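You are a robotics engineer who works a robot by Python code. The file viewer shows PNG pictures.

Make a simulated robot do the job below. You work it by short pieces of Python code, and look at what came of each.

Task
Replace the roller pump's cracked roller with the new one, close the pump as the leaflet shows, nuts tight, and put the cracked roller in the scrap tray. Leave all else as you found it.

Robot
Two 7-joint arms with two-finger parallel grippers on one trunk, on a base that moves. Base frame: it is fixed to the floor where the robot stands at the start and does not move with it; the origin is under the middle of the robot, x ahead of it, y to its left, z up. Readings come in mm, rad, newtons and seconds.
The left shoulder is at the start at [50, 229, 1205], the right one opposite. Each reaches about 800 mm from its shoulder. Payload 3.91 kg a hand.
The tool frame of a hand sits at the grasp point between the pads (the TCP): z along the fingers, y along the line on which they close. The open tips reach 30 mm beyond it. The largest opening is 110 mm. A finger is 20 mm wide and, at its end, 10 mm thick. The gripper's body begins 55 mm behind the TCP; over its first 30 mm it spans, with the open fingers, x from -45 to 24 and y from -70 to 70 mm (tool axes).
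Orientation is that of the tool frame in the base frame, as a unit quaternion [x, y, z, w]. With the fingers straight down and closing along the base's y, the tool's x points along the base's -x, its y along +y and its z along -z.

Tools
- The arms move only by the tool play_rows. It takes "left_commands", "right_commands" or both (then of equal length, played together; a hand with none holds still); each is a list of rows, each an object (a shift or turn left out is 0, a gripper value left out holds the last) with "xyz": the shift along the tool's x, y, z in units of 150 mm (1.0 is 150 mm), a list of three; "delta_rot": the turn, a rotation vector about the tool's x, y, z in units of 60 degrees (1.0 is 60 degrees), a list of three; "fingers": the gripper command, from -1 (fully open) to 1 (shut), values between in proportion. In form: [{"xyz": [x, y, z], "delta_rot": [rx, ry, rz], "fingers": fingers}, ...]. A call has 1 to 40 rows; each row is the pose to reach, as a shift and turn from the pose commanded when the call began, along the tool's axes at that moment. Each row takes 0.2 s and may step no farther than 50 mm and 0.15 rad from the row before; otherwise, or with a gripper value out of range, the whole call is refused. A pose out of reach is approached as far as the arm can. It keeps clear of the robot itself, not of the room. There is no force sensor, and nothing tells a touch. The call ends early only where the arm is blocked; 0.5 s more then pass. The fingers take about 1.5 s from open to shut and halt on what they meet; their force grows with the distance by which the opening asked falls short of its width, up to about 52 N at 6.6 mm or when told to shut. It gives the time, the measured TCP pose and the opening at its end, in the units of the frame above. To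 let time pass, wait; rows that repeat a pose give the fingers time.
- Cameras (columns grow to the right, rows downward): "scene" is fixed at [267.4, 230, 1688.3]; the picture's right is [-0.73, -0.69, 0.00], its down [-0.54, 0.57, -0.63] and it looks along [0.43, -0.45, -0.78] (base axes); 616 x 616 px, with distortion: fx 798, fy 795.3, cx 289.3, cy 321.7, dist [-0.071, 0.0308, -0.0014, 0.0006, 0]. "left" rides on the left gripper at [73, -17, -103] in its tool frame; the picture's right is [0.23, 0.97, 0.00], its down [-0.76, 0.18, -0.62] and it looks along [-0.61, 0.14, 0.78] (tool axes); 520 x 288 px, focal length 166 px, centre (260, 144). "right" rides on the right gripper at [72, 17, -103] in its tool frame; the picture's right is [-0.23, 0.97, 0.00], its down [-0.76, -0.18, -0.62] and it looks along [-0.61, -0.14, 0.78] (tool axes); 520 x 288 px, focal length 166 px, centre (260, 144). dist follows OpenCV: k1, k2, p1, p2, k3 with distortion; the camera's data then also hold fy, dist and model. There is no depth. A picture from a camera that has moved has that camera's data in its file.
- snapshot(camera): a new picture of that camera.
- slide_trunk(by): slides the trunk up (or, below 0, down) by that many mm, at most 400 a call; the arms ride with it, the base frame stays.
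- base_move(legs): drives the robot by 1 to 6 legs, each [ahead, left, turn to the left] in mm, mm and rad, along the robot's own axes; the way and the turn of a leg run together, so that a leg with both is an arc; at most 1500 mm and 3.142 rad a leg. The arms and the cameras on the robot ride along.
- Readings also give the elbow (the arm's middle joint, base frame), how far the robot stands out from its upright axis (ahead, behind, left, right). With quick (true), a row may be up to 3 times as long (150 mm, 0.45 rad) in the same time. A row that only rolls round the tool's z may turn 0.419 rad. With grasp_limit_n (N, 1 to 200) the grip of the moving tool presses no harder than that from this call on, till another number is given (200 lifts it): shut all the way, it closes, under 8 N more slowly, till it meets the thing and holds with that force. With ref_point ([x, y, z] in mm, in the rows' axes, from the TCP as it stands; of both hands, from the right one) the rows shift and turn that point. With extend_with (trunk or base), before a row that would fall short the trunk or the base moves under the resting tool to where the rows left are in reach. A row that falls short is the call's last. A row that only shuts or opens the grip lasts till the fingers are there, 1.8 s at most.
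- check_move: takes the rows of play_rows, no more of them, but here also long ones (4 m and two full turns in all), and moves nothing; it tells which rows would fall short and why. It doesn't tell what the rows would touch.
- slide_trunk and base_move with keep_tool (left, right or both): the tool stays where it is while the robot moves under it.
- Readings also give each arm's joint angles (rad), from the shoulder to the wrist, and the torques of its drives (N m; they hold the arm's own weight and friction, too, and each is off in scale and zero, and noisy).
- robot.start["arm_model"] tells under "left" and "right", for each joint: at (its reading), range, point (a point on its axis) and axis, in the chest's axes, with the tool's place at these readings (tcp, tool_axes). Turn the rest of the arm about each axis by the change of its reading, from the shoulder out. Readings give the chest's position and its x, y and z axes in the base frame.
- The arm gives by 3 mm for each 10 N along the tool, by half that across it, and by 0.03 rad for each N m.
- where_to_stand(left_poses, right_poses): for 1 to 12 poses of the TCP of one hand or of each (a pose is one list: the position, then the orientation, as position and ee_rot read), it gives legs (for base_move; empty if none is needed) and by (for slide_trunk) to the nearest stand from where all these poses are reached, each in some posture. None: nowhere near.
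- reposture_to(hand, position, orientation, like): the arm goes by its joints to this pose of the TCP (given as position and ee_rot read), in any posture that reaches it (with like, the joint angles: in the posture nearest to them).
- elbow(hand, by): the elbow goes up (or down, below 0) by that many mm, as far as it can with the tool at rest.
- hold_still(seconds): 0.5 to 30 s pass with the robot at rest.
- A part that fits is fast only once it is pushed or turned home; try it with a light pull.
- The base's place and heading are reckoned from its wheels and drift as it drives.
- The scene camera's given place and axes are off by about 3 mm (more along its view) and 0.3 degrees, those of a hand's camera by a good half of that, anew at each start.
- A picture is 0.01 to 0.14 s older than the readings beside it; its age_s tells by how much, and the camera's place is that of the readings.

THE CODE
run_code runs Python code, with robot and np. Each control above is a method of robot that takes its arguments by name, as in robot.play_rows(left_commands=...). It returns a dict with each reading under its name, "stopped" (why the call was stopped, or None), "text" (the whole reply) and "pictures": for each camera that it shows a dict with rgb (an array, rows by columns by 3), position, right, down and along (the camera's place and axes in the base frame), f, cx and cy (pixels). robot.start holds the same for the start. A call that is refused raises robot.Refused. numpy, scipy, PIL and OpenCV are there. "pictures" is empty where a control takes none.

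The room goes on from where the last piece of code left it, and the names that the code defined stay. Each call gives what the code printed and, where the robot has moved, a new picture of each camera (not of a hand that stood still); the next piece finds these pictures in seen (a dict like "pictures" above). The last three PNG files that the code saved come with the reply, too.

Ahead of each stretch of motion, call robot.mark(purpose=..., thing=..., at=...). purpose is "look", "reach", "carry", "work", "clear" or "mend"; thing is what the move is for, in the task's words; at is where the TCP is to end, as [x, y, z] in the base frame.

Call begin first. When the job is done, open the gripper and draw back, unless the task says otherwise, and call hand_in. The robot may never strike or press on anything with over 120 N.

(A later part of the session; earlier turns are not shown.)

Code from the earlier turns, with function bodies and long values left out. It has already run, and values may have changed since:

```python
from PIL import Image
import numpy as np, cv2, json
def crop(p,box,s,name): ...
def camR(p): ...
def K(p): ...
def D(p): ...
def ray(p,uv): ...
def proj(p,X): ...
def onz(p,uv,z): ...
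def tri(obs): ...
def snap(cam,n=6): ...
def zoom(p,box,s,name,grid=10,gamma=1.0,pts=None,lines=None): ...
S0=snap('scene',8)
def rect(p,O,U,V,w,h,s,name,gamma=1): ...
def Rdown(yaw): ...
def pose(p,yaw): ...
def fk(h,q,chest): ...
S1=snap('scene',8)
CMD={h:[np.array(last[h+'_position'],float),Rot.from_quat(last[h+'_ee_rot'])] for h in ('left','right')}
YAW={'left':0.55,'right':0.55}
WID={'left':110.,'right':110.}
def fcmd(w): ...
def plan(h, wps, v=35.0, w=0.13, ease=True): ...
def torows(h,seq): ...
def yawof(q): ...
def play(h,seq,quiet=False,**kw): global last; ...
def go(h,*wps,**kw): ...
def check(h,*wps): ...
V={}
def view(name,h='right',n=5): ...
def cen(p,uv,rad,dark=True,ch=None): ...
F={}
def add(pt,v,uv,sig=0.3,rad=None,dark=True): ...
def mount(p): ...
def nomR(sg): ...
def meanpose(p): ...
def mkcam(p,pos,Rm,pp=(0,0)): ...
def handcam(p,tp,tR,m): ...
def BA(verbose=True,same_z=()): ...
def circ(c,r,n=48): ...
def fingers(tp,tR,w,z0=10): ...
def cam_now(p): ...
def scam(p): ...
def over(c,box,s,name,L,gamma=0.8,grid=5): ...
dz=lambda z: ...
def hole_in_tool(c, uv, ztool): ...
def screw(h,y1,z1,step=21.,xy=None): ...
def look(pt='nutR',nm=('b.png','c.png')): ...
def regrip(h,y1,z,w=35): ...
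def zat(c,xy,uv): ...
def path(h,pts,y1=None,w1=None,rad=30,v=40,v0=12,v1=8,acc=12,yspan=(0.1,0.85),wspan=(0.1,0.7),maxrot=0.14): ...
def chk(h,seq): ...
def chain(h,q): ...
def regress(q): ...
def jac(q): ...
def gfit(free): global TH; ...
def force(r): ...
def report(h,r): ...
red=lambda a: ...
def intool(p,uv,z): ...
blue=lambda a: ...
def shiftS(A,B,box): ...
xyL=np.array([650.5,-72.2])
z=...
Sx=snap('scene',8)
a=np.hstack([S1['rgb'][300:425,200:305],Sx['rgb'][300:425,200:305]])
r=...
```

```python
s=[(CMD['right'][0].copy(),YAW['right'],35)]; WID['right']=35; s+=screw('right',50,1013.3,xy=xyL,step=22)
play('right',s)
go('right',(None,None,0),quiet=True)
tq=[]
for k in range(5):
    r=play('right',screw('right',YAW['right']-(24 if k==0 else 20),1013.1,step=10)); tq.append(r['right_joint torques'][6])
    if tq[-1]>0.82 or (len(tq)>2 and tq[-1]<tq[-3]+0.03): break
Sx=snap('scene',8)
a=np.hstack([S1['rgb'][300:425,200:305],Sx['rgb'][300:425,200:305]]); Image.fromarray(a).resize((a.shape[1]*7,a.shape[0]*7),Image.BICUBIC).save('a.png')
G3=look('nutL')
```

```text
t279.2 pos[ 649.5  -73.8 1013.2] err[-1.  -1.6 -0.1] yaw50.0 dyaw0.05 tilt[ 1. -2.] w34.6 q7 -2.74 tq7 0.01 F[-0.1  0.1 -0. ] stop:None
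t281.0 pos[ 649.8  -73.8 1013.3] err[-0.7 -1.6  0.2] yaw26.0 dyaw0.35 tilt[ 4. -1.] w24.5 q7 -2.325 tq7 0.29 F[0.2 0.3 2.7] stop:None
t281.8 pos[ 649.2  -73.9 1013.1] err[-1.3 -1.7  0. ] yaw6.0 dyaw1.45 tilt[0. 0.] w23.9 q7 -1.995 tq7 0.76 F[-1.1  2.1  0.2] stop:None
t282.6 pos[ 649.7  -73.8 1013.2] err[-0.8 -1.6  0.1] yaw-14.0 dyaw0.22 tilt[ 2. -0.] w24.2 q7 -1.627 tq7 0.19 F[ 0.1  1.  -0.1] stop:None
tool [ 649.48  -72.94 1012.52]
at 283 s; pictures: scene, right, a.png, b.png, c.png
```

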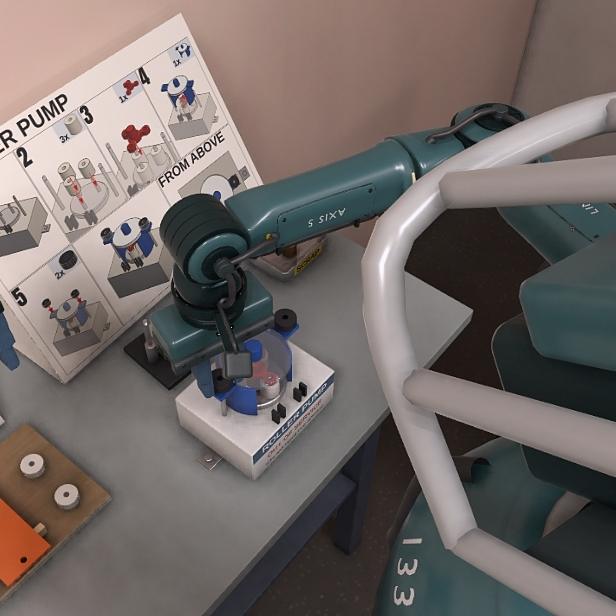

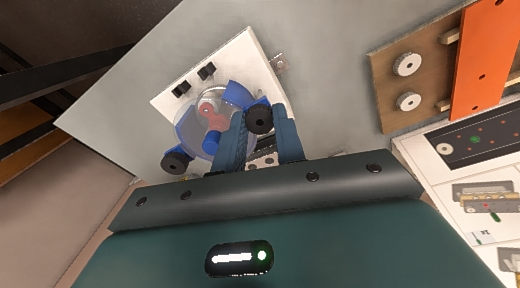

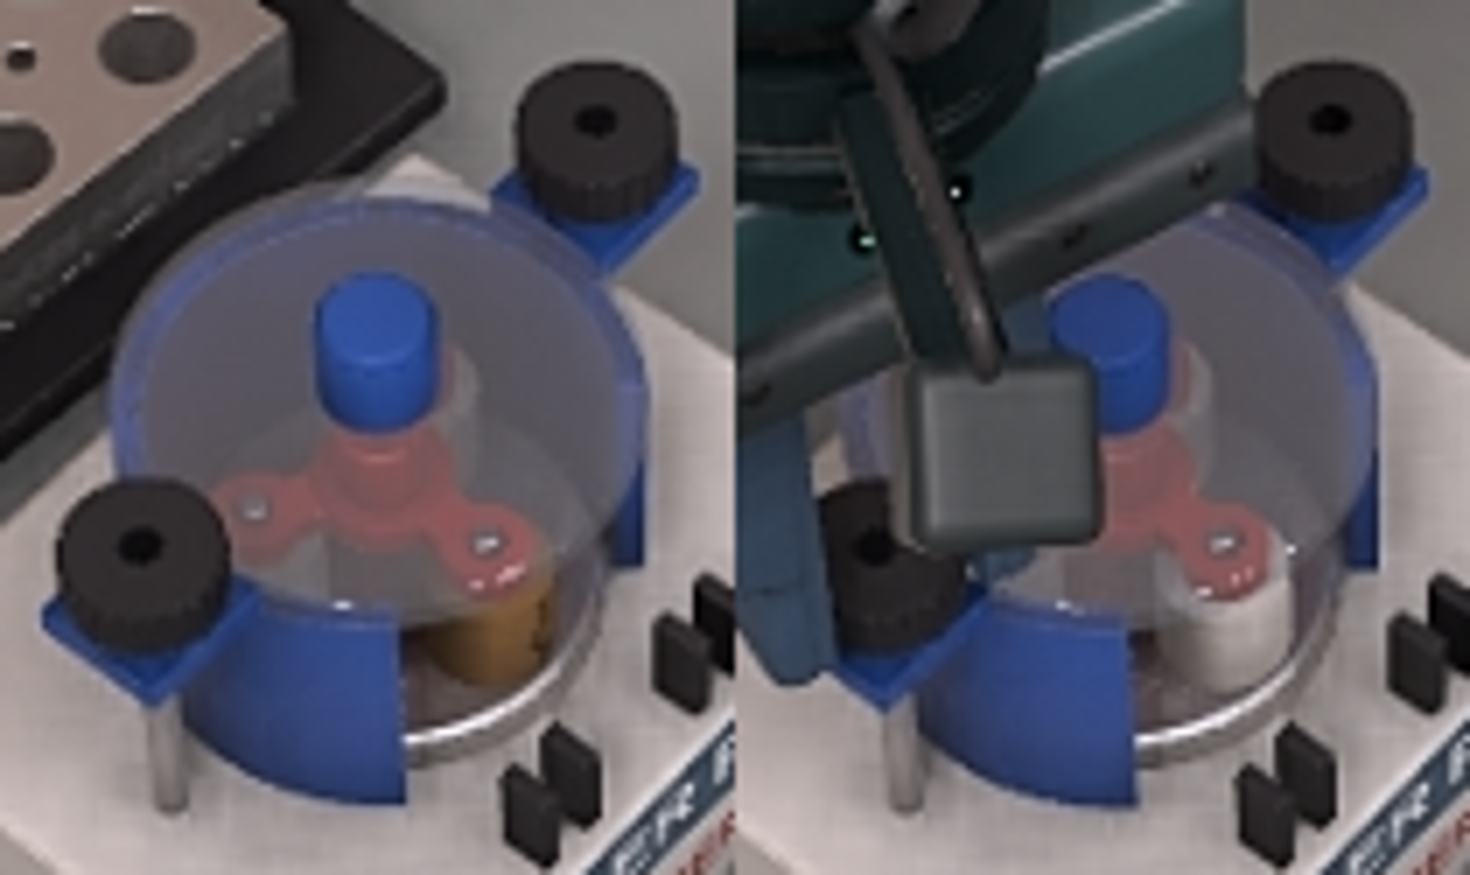

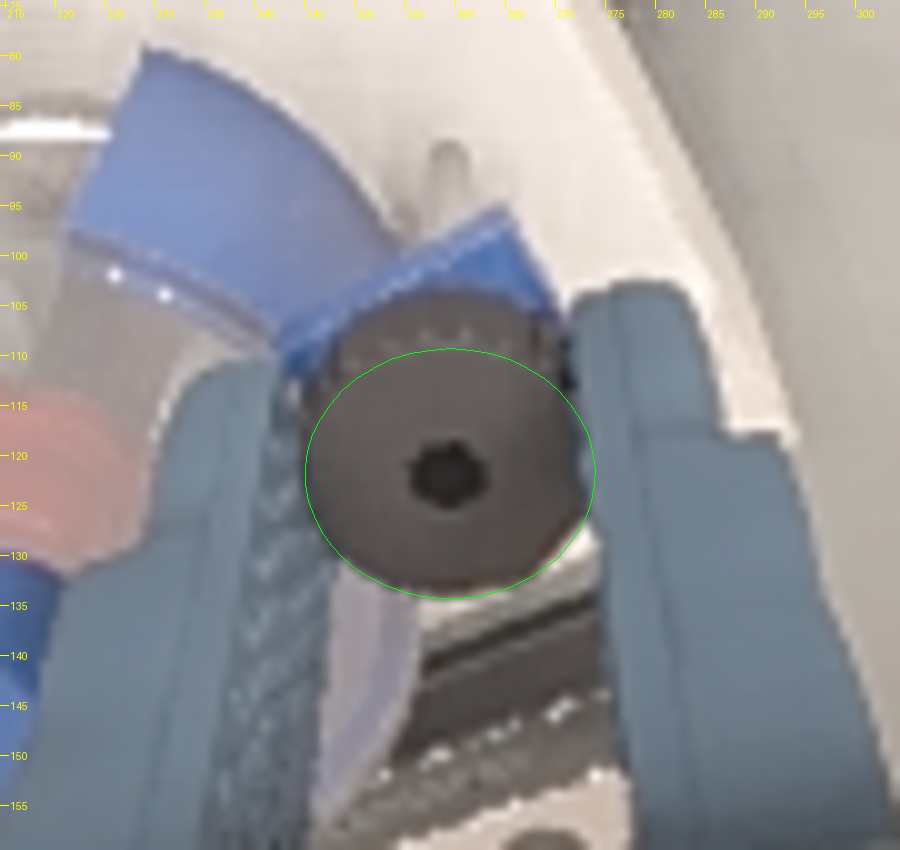

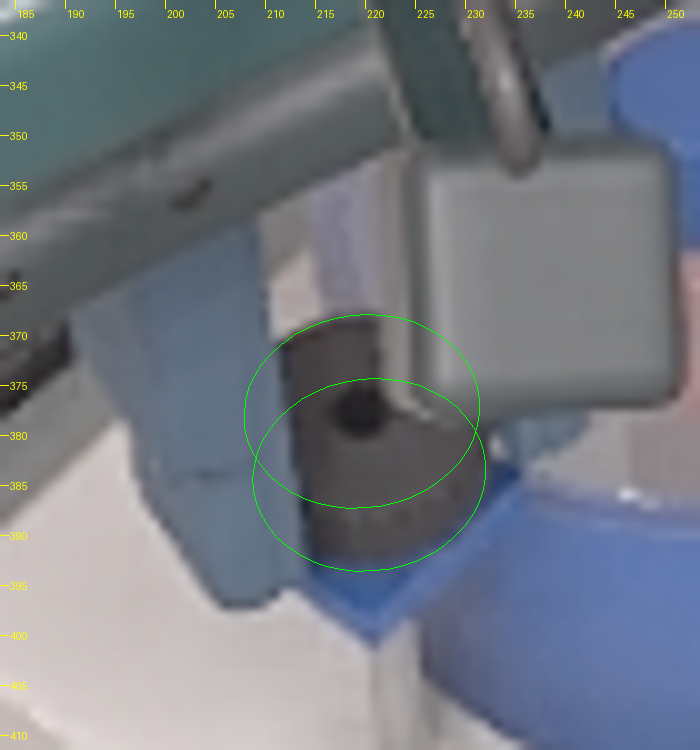

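```python
r=play('right',screw('right',-24,1013.1,step=5))
G4=view('g'); del V['g']
a=np.hstack([G3['rgb'][98:140,238:282],G4['rgb'][98:140,238:282]]); a=(255*(a/255.)**0.5).astype(np.uint8); Image.fromarray(a).resize((a.shape[1]*16,a.shape[0]*16),Image.BICUBIC).save('a.png')
```

```text
t283.2 pos[ 649.5  -73.8 1013.2] err[-1.  -1.6  0.1] yaw-24.0 dyaw0.93 tilt[0. 2.] w23.6 q7 -1.464 tq7 0.55 F[ 0.   0.4 -0.2] stop:None
at 283 s; pictures: scene, right, a.png
```

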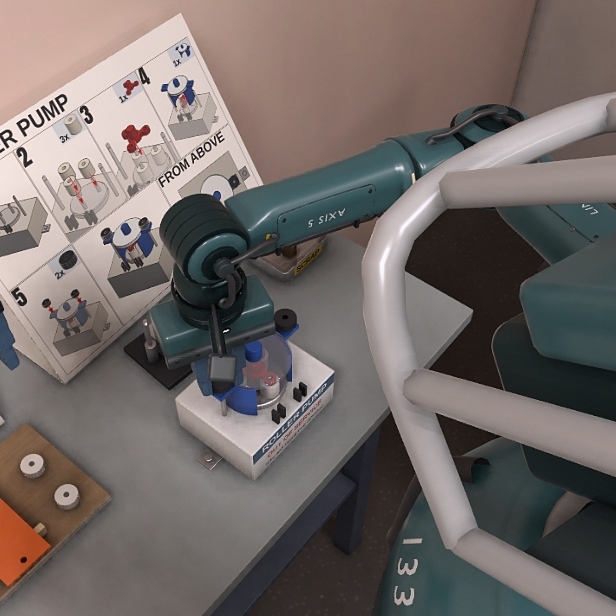

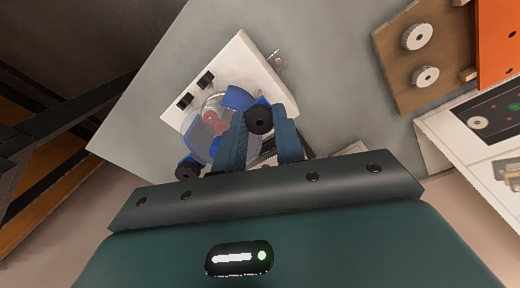

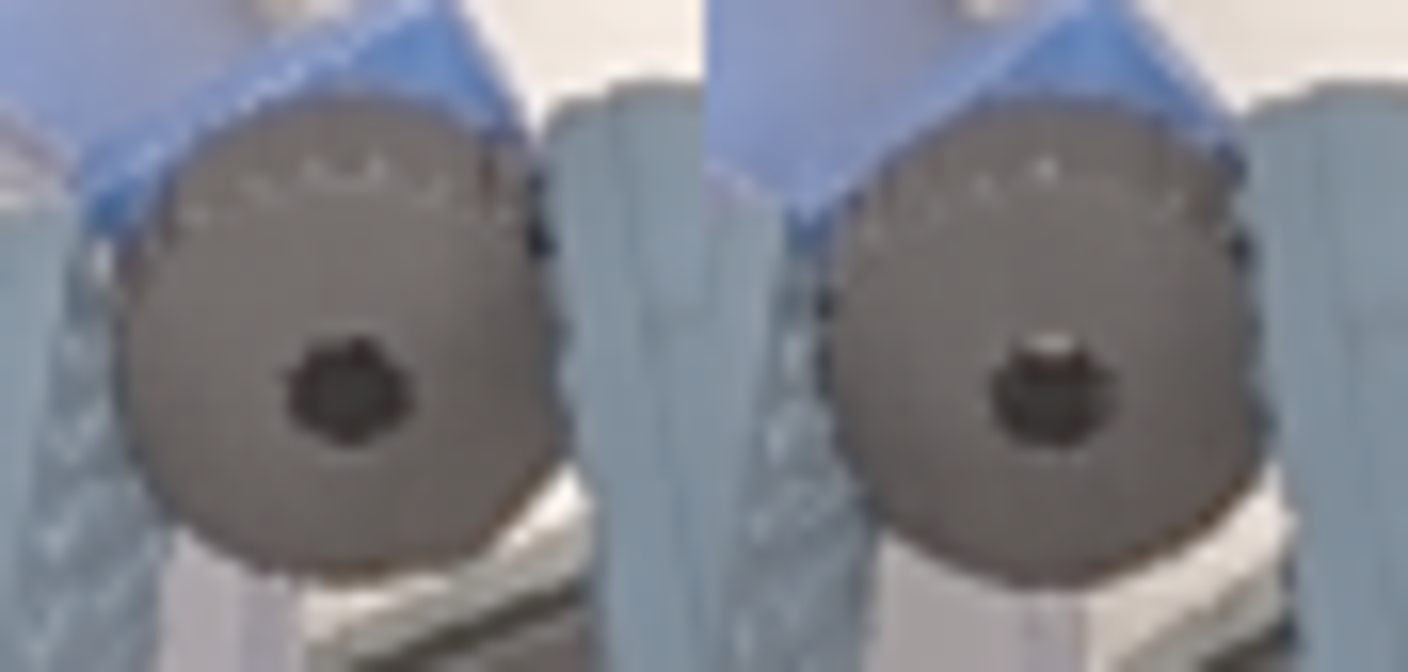

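```python
robot.mark(purpose="clear",thing="left nut",at=[650,-72,1045])
go('right',(None,None,36))
xyR=np.array([658.1,-179.4])
robot.mark(purpose="reach",thing="right nut",at=[657.6,-180.4,1013.5])
seq=path('right',[[*xyL,1050],[*xyR,1050],[*xyR,1013.6]],y1=42,rad=[16,16],v0=5,v1=3,acc=8,yspan=(0.05,0.92))
print(np.array([s[0] for s in seq]).round(0).tolist())
play('right',seq)
G=view('g'); del V['g']; print(meanpose(G)[0],intool(G,cen(G,(259.5,121.5),6.5),meanpose(G)[0][2]-993.6))
Sx=snap('scene',10); print(cen(Sx,(219.5,377.6),5),F['nutL','S'])
go('right',(None,None,0))
robot.mark(purpose="work",thing="right nut",at=[657.6,-180.4,1013.3])
tq=[]
for k,dy in enumerate([60,40,40,30,30,30,30,30]):
    r=play('right',screw('right',YAW['right']-dy,1013.4-0.05*k,step=15)); tq.append(r['right_joint torques'][6])
    if tq[-1]>0.55 or (max(tq)>0.4 and tq[-1]<max(tq)-0.12): break
Sx=snap('scene',8)
a=np.hstack([S1['rgb'][300:425,200:305],Sx['rgb'][300:425,200:305]]); Image.fromarray(a).resize((a.shape[1]*7,a.shape[0]*7),Image.BICUBIC).save('a.png')
```

```text
t283.9 pos[ 649.6  -73.8 1013.1] err[-0.9 -1.6  0. ] yaw-24.0 dyaw-0.01 tilt[0. 0.] w35.6 q7 -1.449 tq7 -0.08 F[0.2 0.2 0.4] stop:None
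[[650.0, -72.0, 1021.0], [651.0, -72.0, 1037.0], [651.0, -82.0, 1049.0], [652.0, -98.0, 1050.0], [654.0, -115.0, 1050.0], [655.0, -132.0, 1050.0], [656.0, -149.0, 1050.0], [657.0, -166.0, 1050.0], [658.0, -178.0, 1041.0], [658.0, -179.0, 1028.0], [658.0, -179.0, 1019.0], [658.0, -179.0, 1014.0]]
t286.8 pos[ 656.1 -180.7 1012.1] err[-2.  -1.3 -1.5] yaw42.0 dyaw0.20 tilt[2. 1.] w35.6 q7 -2.819 tq7 -0.09 F[-0.4 -0.2  0.8] stop:None
[ 656.4821984  -180.73410619 1012.75449297] [-0.22964284 -0.27376611 19.15449297]
(np.float64(219.68), np.float64(377.76)) ((np.float64(219.61), np.float64(377.55)), 0.15)
t287.3 pos[ 656.4 -181.  1012. ] err[-1.7 -1.6 -1.6] yaw42.0 dyaw0.20 tilt[ 3. -1.] w24.3 q7 -2.819 tq7 -0.07 F[ 0.9 -0.7 -0.3] stop:None
t288.6 pos[ 656.5 -181.  1011.9] err[-1.6 -1.6 -1.5] yaw-18.0 dyaw0.17 tilt[ 2. -0.] w24.4 q7 -1.773 tq7 0.26 F[-1.  -1.7 -3.6] stop:None
t289.5 pos[ 656.4 -181.  1011.8] err[-1.7 -1.6 -1.6] yaw-58.0 dyaw0.36 tilt[3. 1.] w24.4 q7 -1.079 tq7 0.34 F[-0.5 -2.4 -2.9] stop:None
t290.5 pos[ 656.4 -180.9 1011.8] err[-1.7 -1.5 -1.5] yaw-98.0 dyaw0.46 tilt[ 3. -3.] w24.4 q7 -0.384 tq7 0.41 F[ 2.3 -1.6 -0.8] stop:None
t291.2 pos[ 658.2 -180.1 1013. ] err[ 0.1 -0.7 -0.2] yaw-128.0 dyaw0.46 tilt[ 4. -3.] w24.5 q7 0.138 tq7 0.31 F[ 3.2 -0.3 -0.6] stop:None
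t292.0 pos[ 657.5 -180.4 1012.4] err[-0.6 -1.  -0.8] yaw-158.0 dyaw0.96 tilt[4. 1.] w23.6 q7 0.649 tq7 0.51 F[ 1.5 -1.9 -1.6] stop:None
t292.7 pos[ 657.  -180.5 1012.4] err[-1.1 -1.1 -0.8] yaw-188.0 dyaw0.78 tilt[ 4. -2.] w24.8 q7 1.175 tq7 0.58 F[ 0.2 -2.4 -1. ] stop:None
at 293 s; pictures: scene, right, a.png
```

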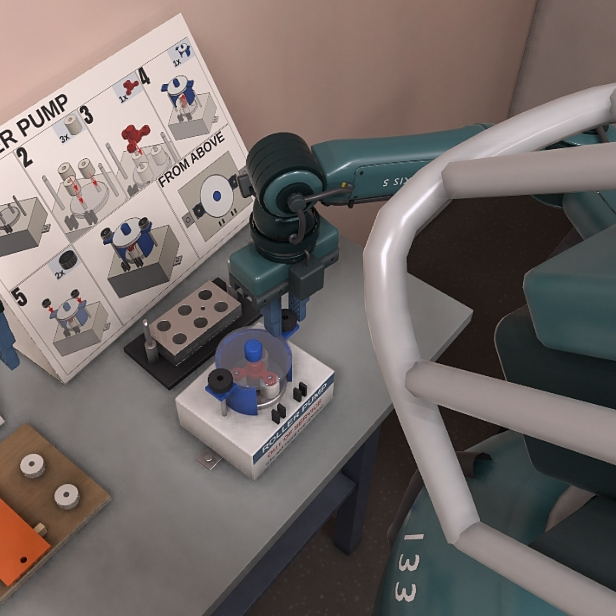

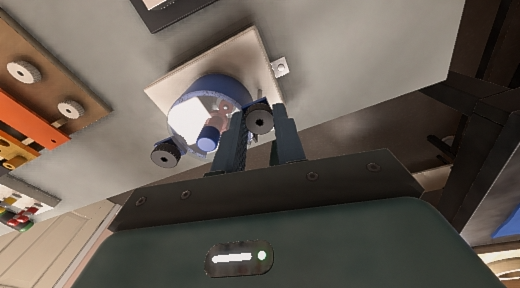

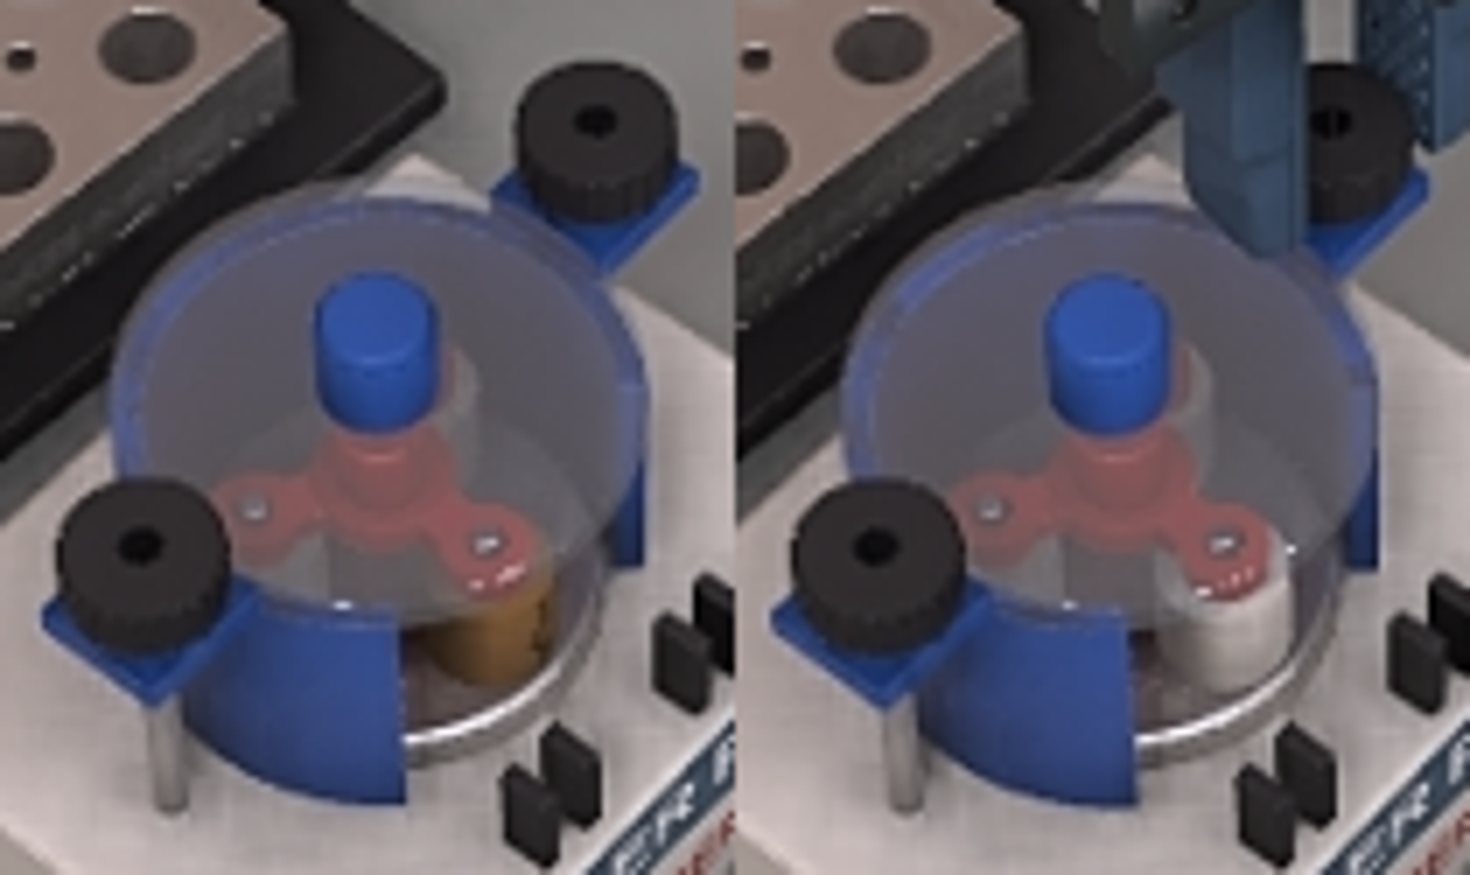

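```python
for dy in (18,18,18):
    r=play('right',screw('right',YAW['right']-dy,1013.0,step=9))
    if r['right_joint torques'][6]>0.7: break
G3=look()
```

```text
t293.5 pos[ 657.2 -180.6 1012.4] err[-0.9 -1.2 -0.6] yaw-206.0 dyaw0.12 tilt[-4.  1.] w23.5 q7 1.496 tq7 0.15 F[-0.  -2.  -0.5] stop:None
t294.2 pos[ 656.7 -180.2 1012.3] err[-1.4 -0.8 -0.7] yaw-224.0 dyaw0.93 tilt[-4.  1.] w24.6 q7 1.791 tq7 0.54 F[-0.6 -0.3 -0.9] stop:None
t295.1 pos[ 657.  -180.6 1012.3] err[-1.1 -1.2 -0.7] yaw-242.0 dyaw-0.10 tilt[ 2. -1.] w23.7 q7 2.128 tq7 0.07 F[-0.1  0.5 -0.2] stop:None
tool [ 657.9  -180.48 1012.12]
at 295 s; pictures: scene, right, b.png, c.png
```

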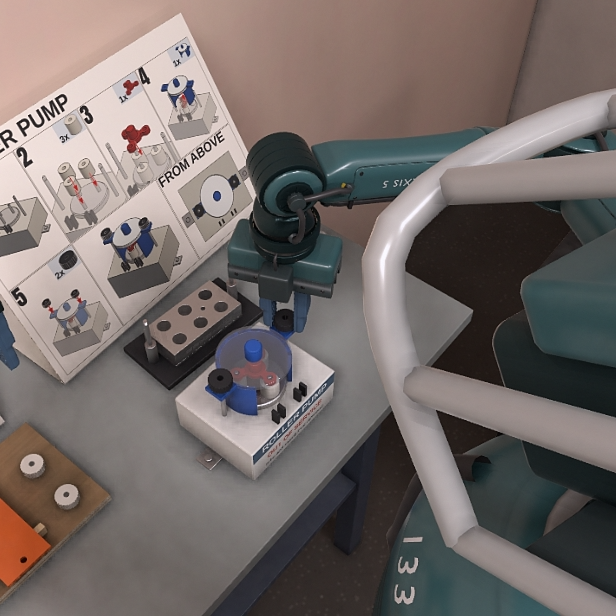

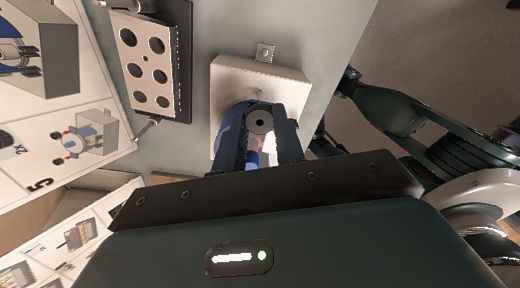

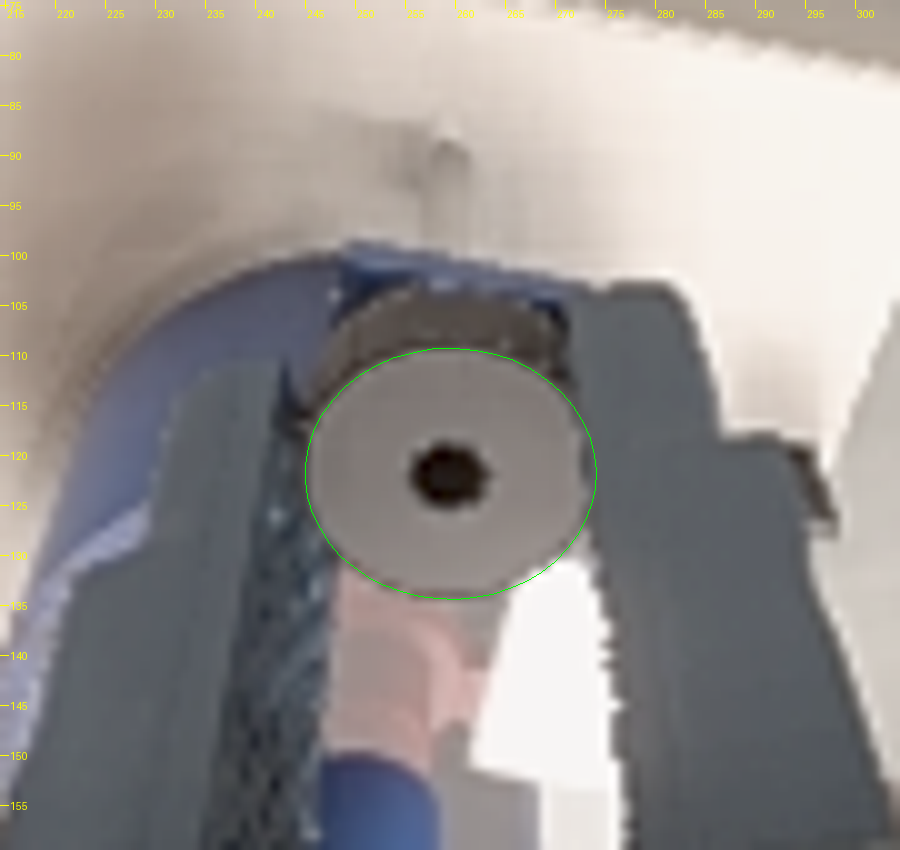

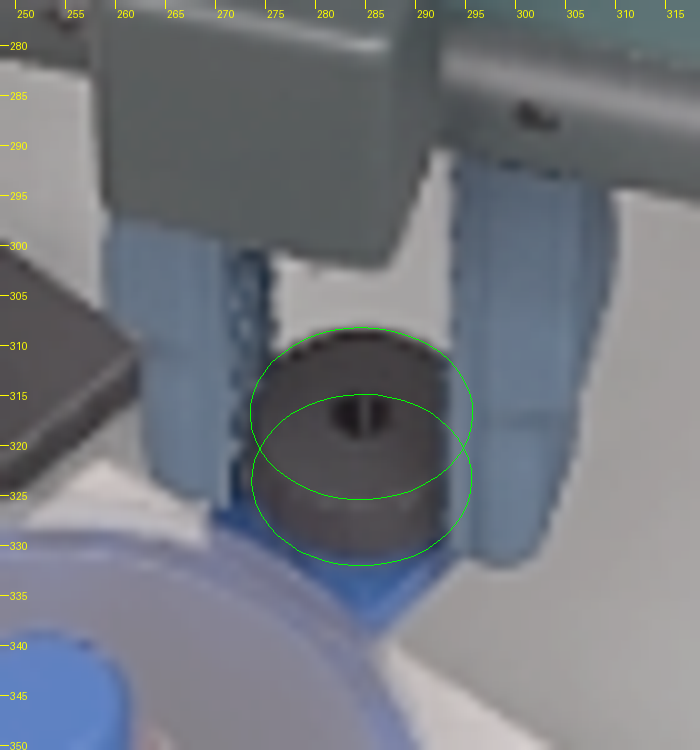

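```python
robot.mark(purpose="clear",thing="right nut",at=[590,-270,1110])
go('right',(None,None,38))
seq=path('right',[[*xyR,1085],[590,-270,1110]],y1=-195,w1=110,rad=[35],v0=6,v1=6,acc=8,yspan=(0.2,0.98),wspan=(0.3,0.9))
chk('right',seq); play('right',seq)
SF=snap('scene',12)
print('nuts',cen(SF,(219.5,377.6),5),F['nutL','S'][0],cen(SF,(284.6,316.8),5),F['nutR','S'][0])
a=np.hstack([S1['rgb'][300:425,200:305],SF['rgb'][300:425,200:305]]); Image.fromarray(a).resize((a.shape[1]*7,a.shape[0]*7),Image.BICUBIC).save('a.png')
a=np.hstack([S0['rgb'][190:490,110:350],SF['rgb'][190:490,110:350]]); Image.fromarray(a).resize((a.shape[1]*3,a.shape[0]*3),Image.BICUBIC).save('b.png')
d=np.abs(S1['rgb'].astype(float)/S1['rgb'][480:520,130:170].mean()-SF['rgb'].astype(float)/SF['rgb'][480:520,130:170].mean()).mean(2)
Image.fromarray(np.clip(d*500,0,255).astype(np.uint8)).resize((924,924)).save('c.png')
```

```text
t295.6 pos[ 657.  -180.6 1012.3] err[-1.1 -1.2 -0.7] yaw-242.0 dyaw-0.10 tilt[ 3. -2.] w37.9 q7 2.128 tq7 -0.03 F[ 0.3 -0.1 -1. ] stop:None
10 every row is in reach
t298.0 pos[ 588.8 -271.4 1111.2] err[-1.2 -1.4  1.2] yaw-195.0 dyaw0.07 tilt[ 4. -1.] w110.1 q7 1.243 tq7 -0.01 F[ 0.6  0.  -1.4] stop:None
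nuts (np.float64(219.65), np.float64(377.68)) (np.float64(219.61), np.float64(377.55)) (np.float64(284.58), np.float64(317.01)) (np.float64(284.63), np.float64(316.8))
at 298 s; pictures: scene, right, a.png, b.png, c.png
```

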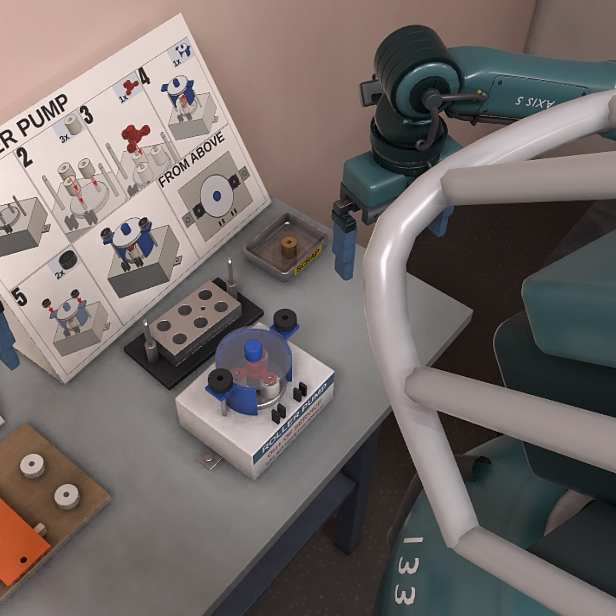

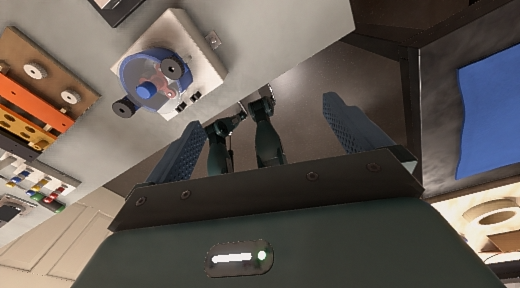

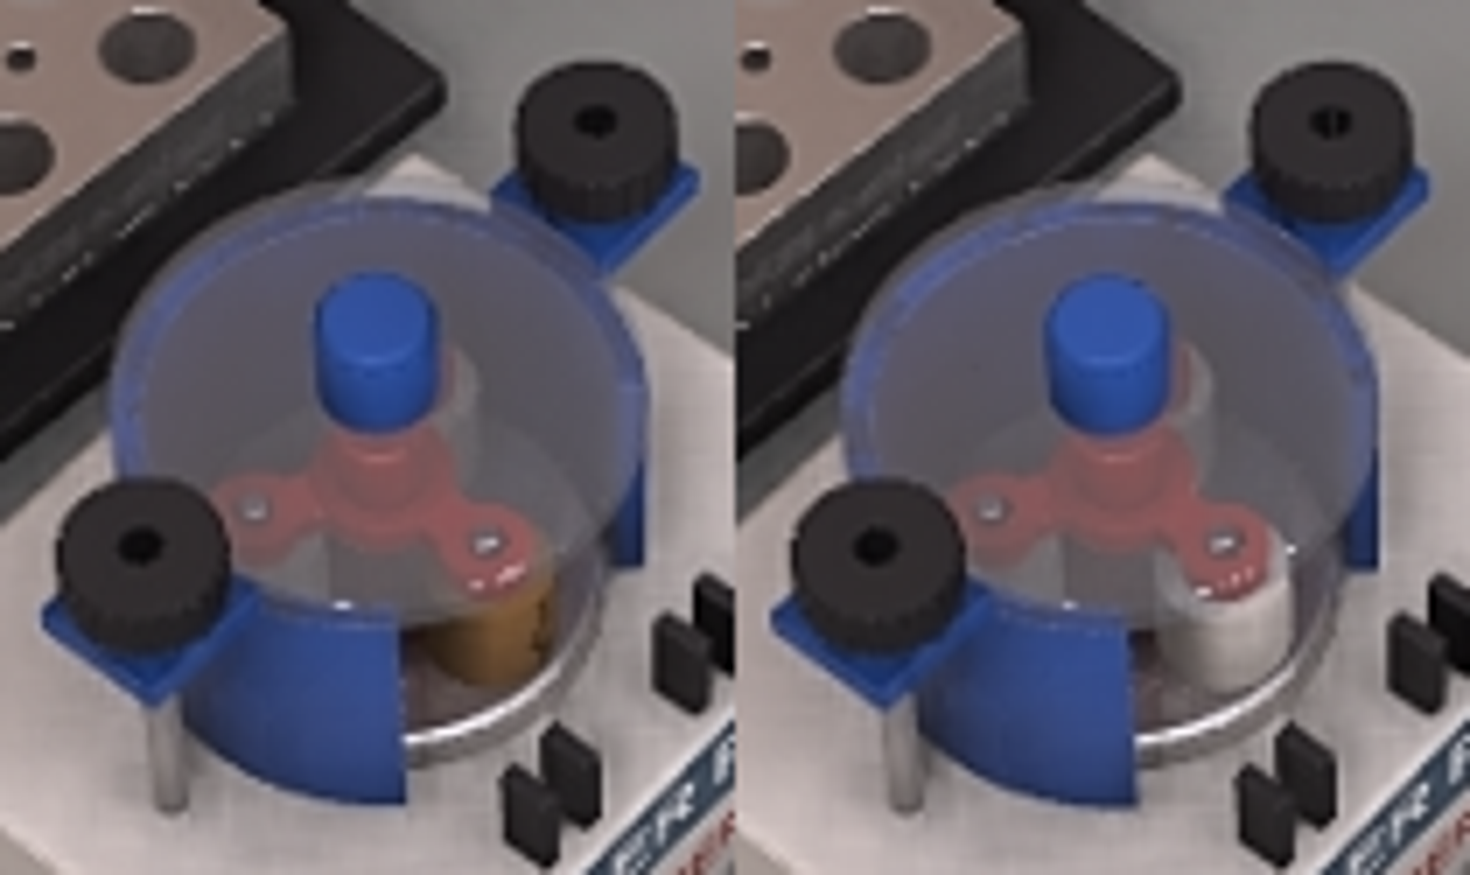

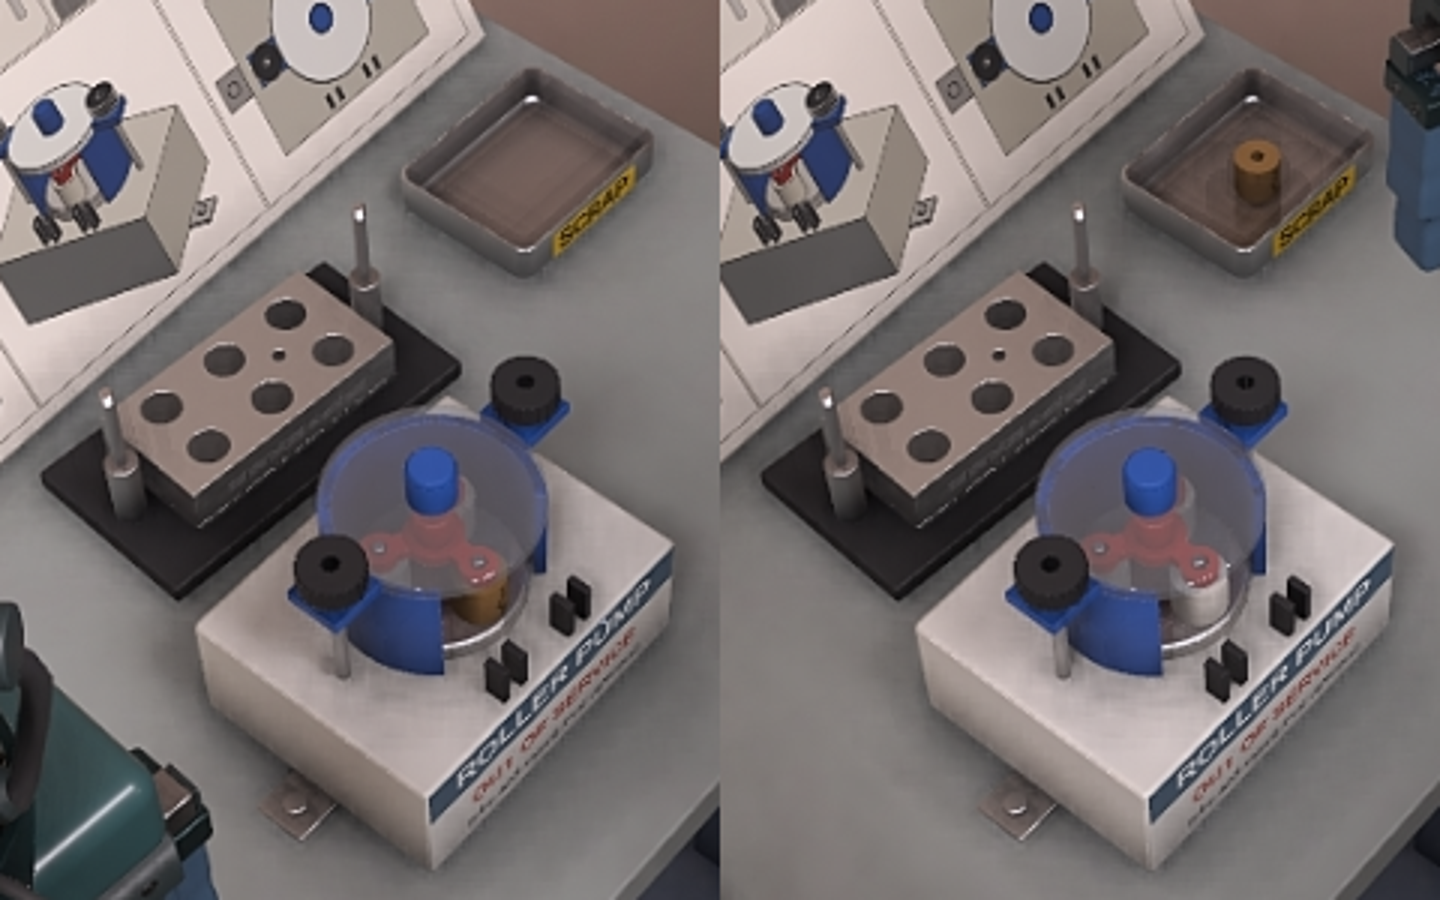

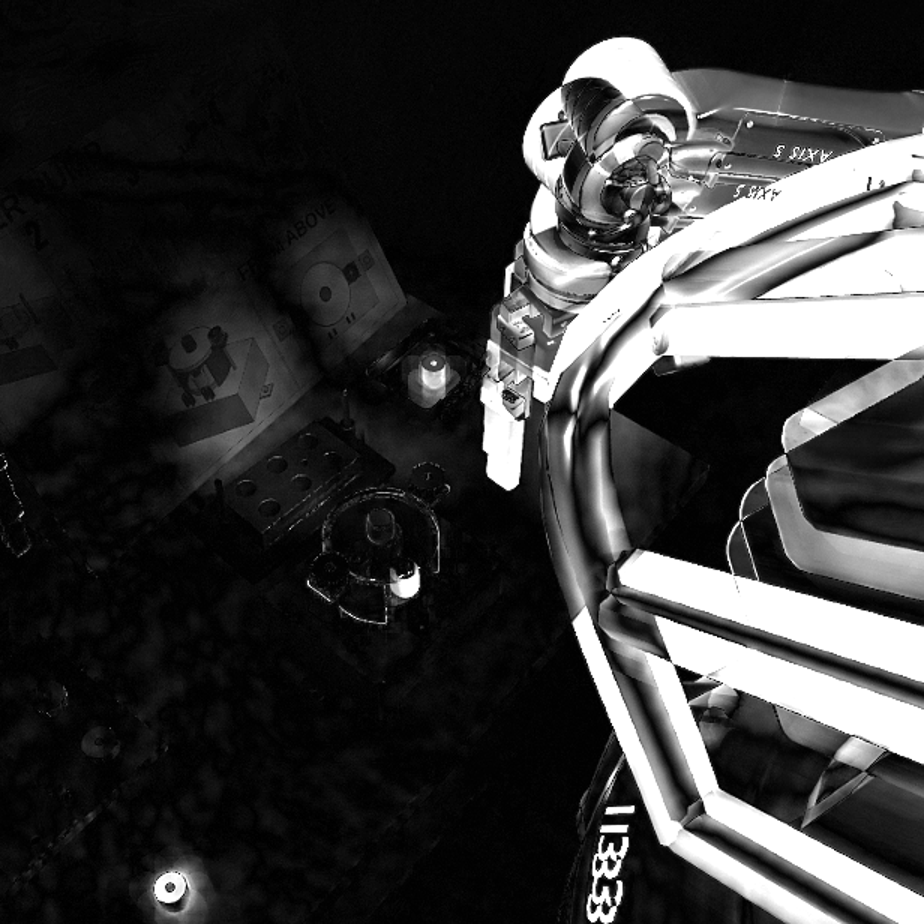

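Request:
hand_in()

```text
Handed in.
```

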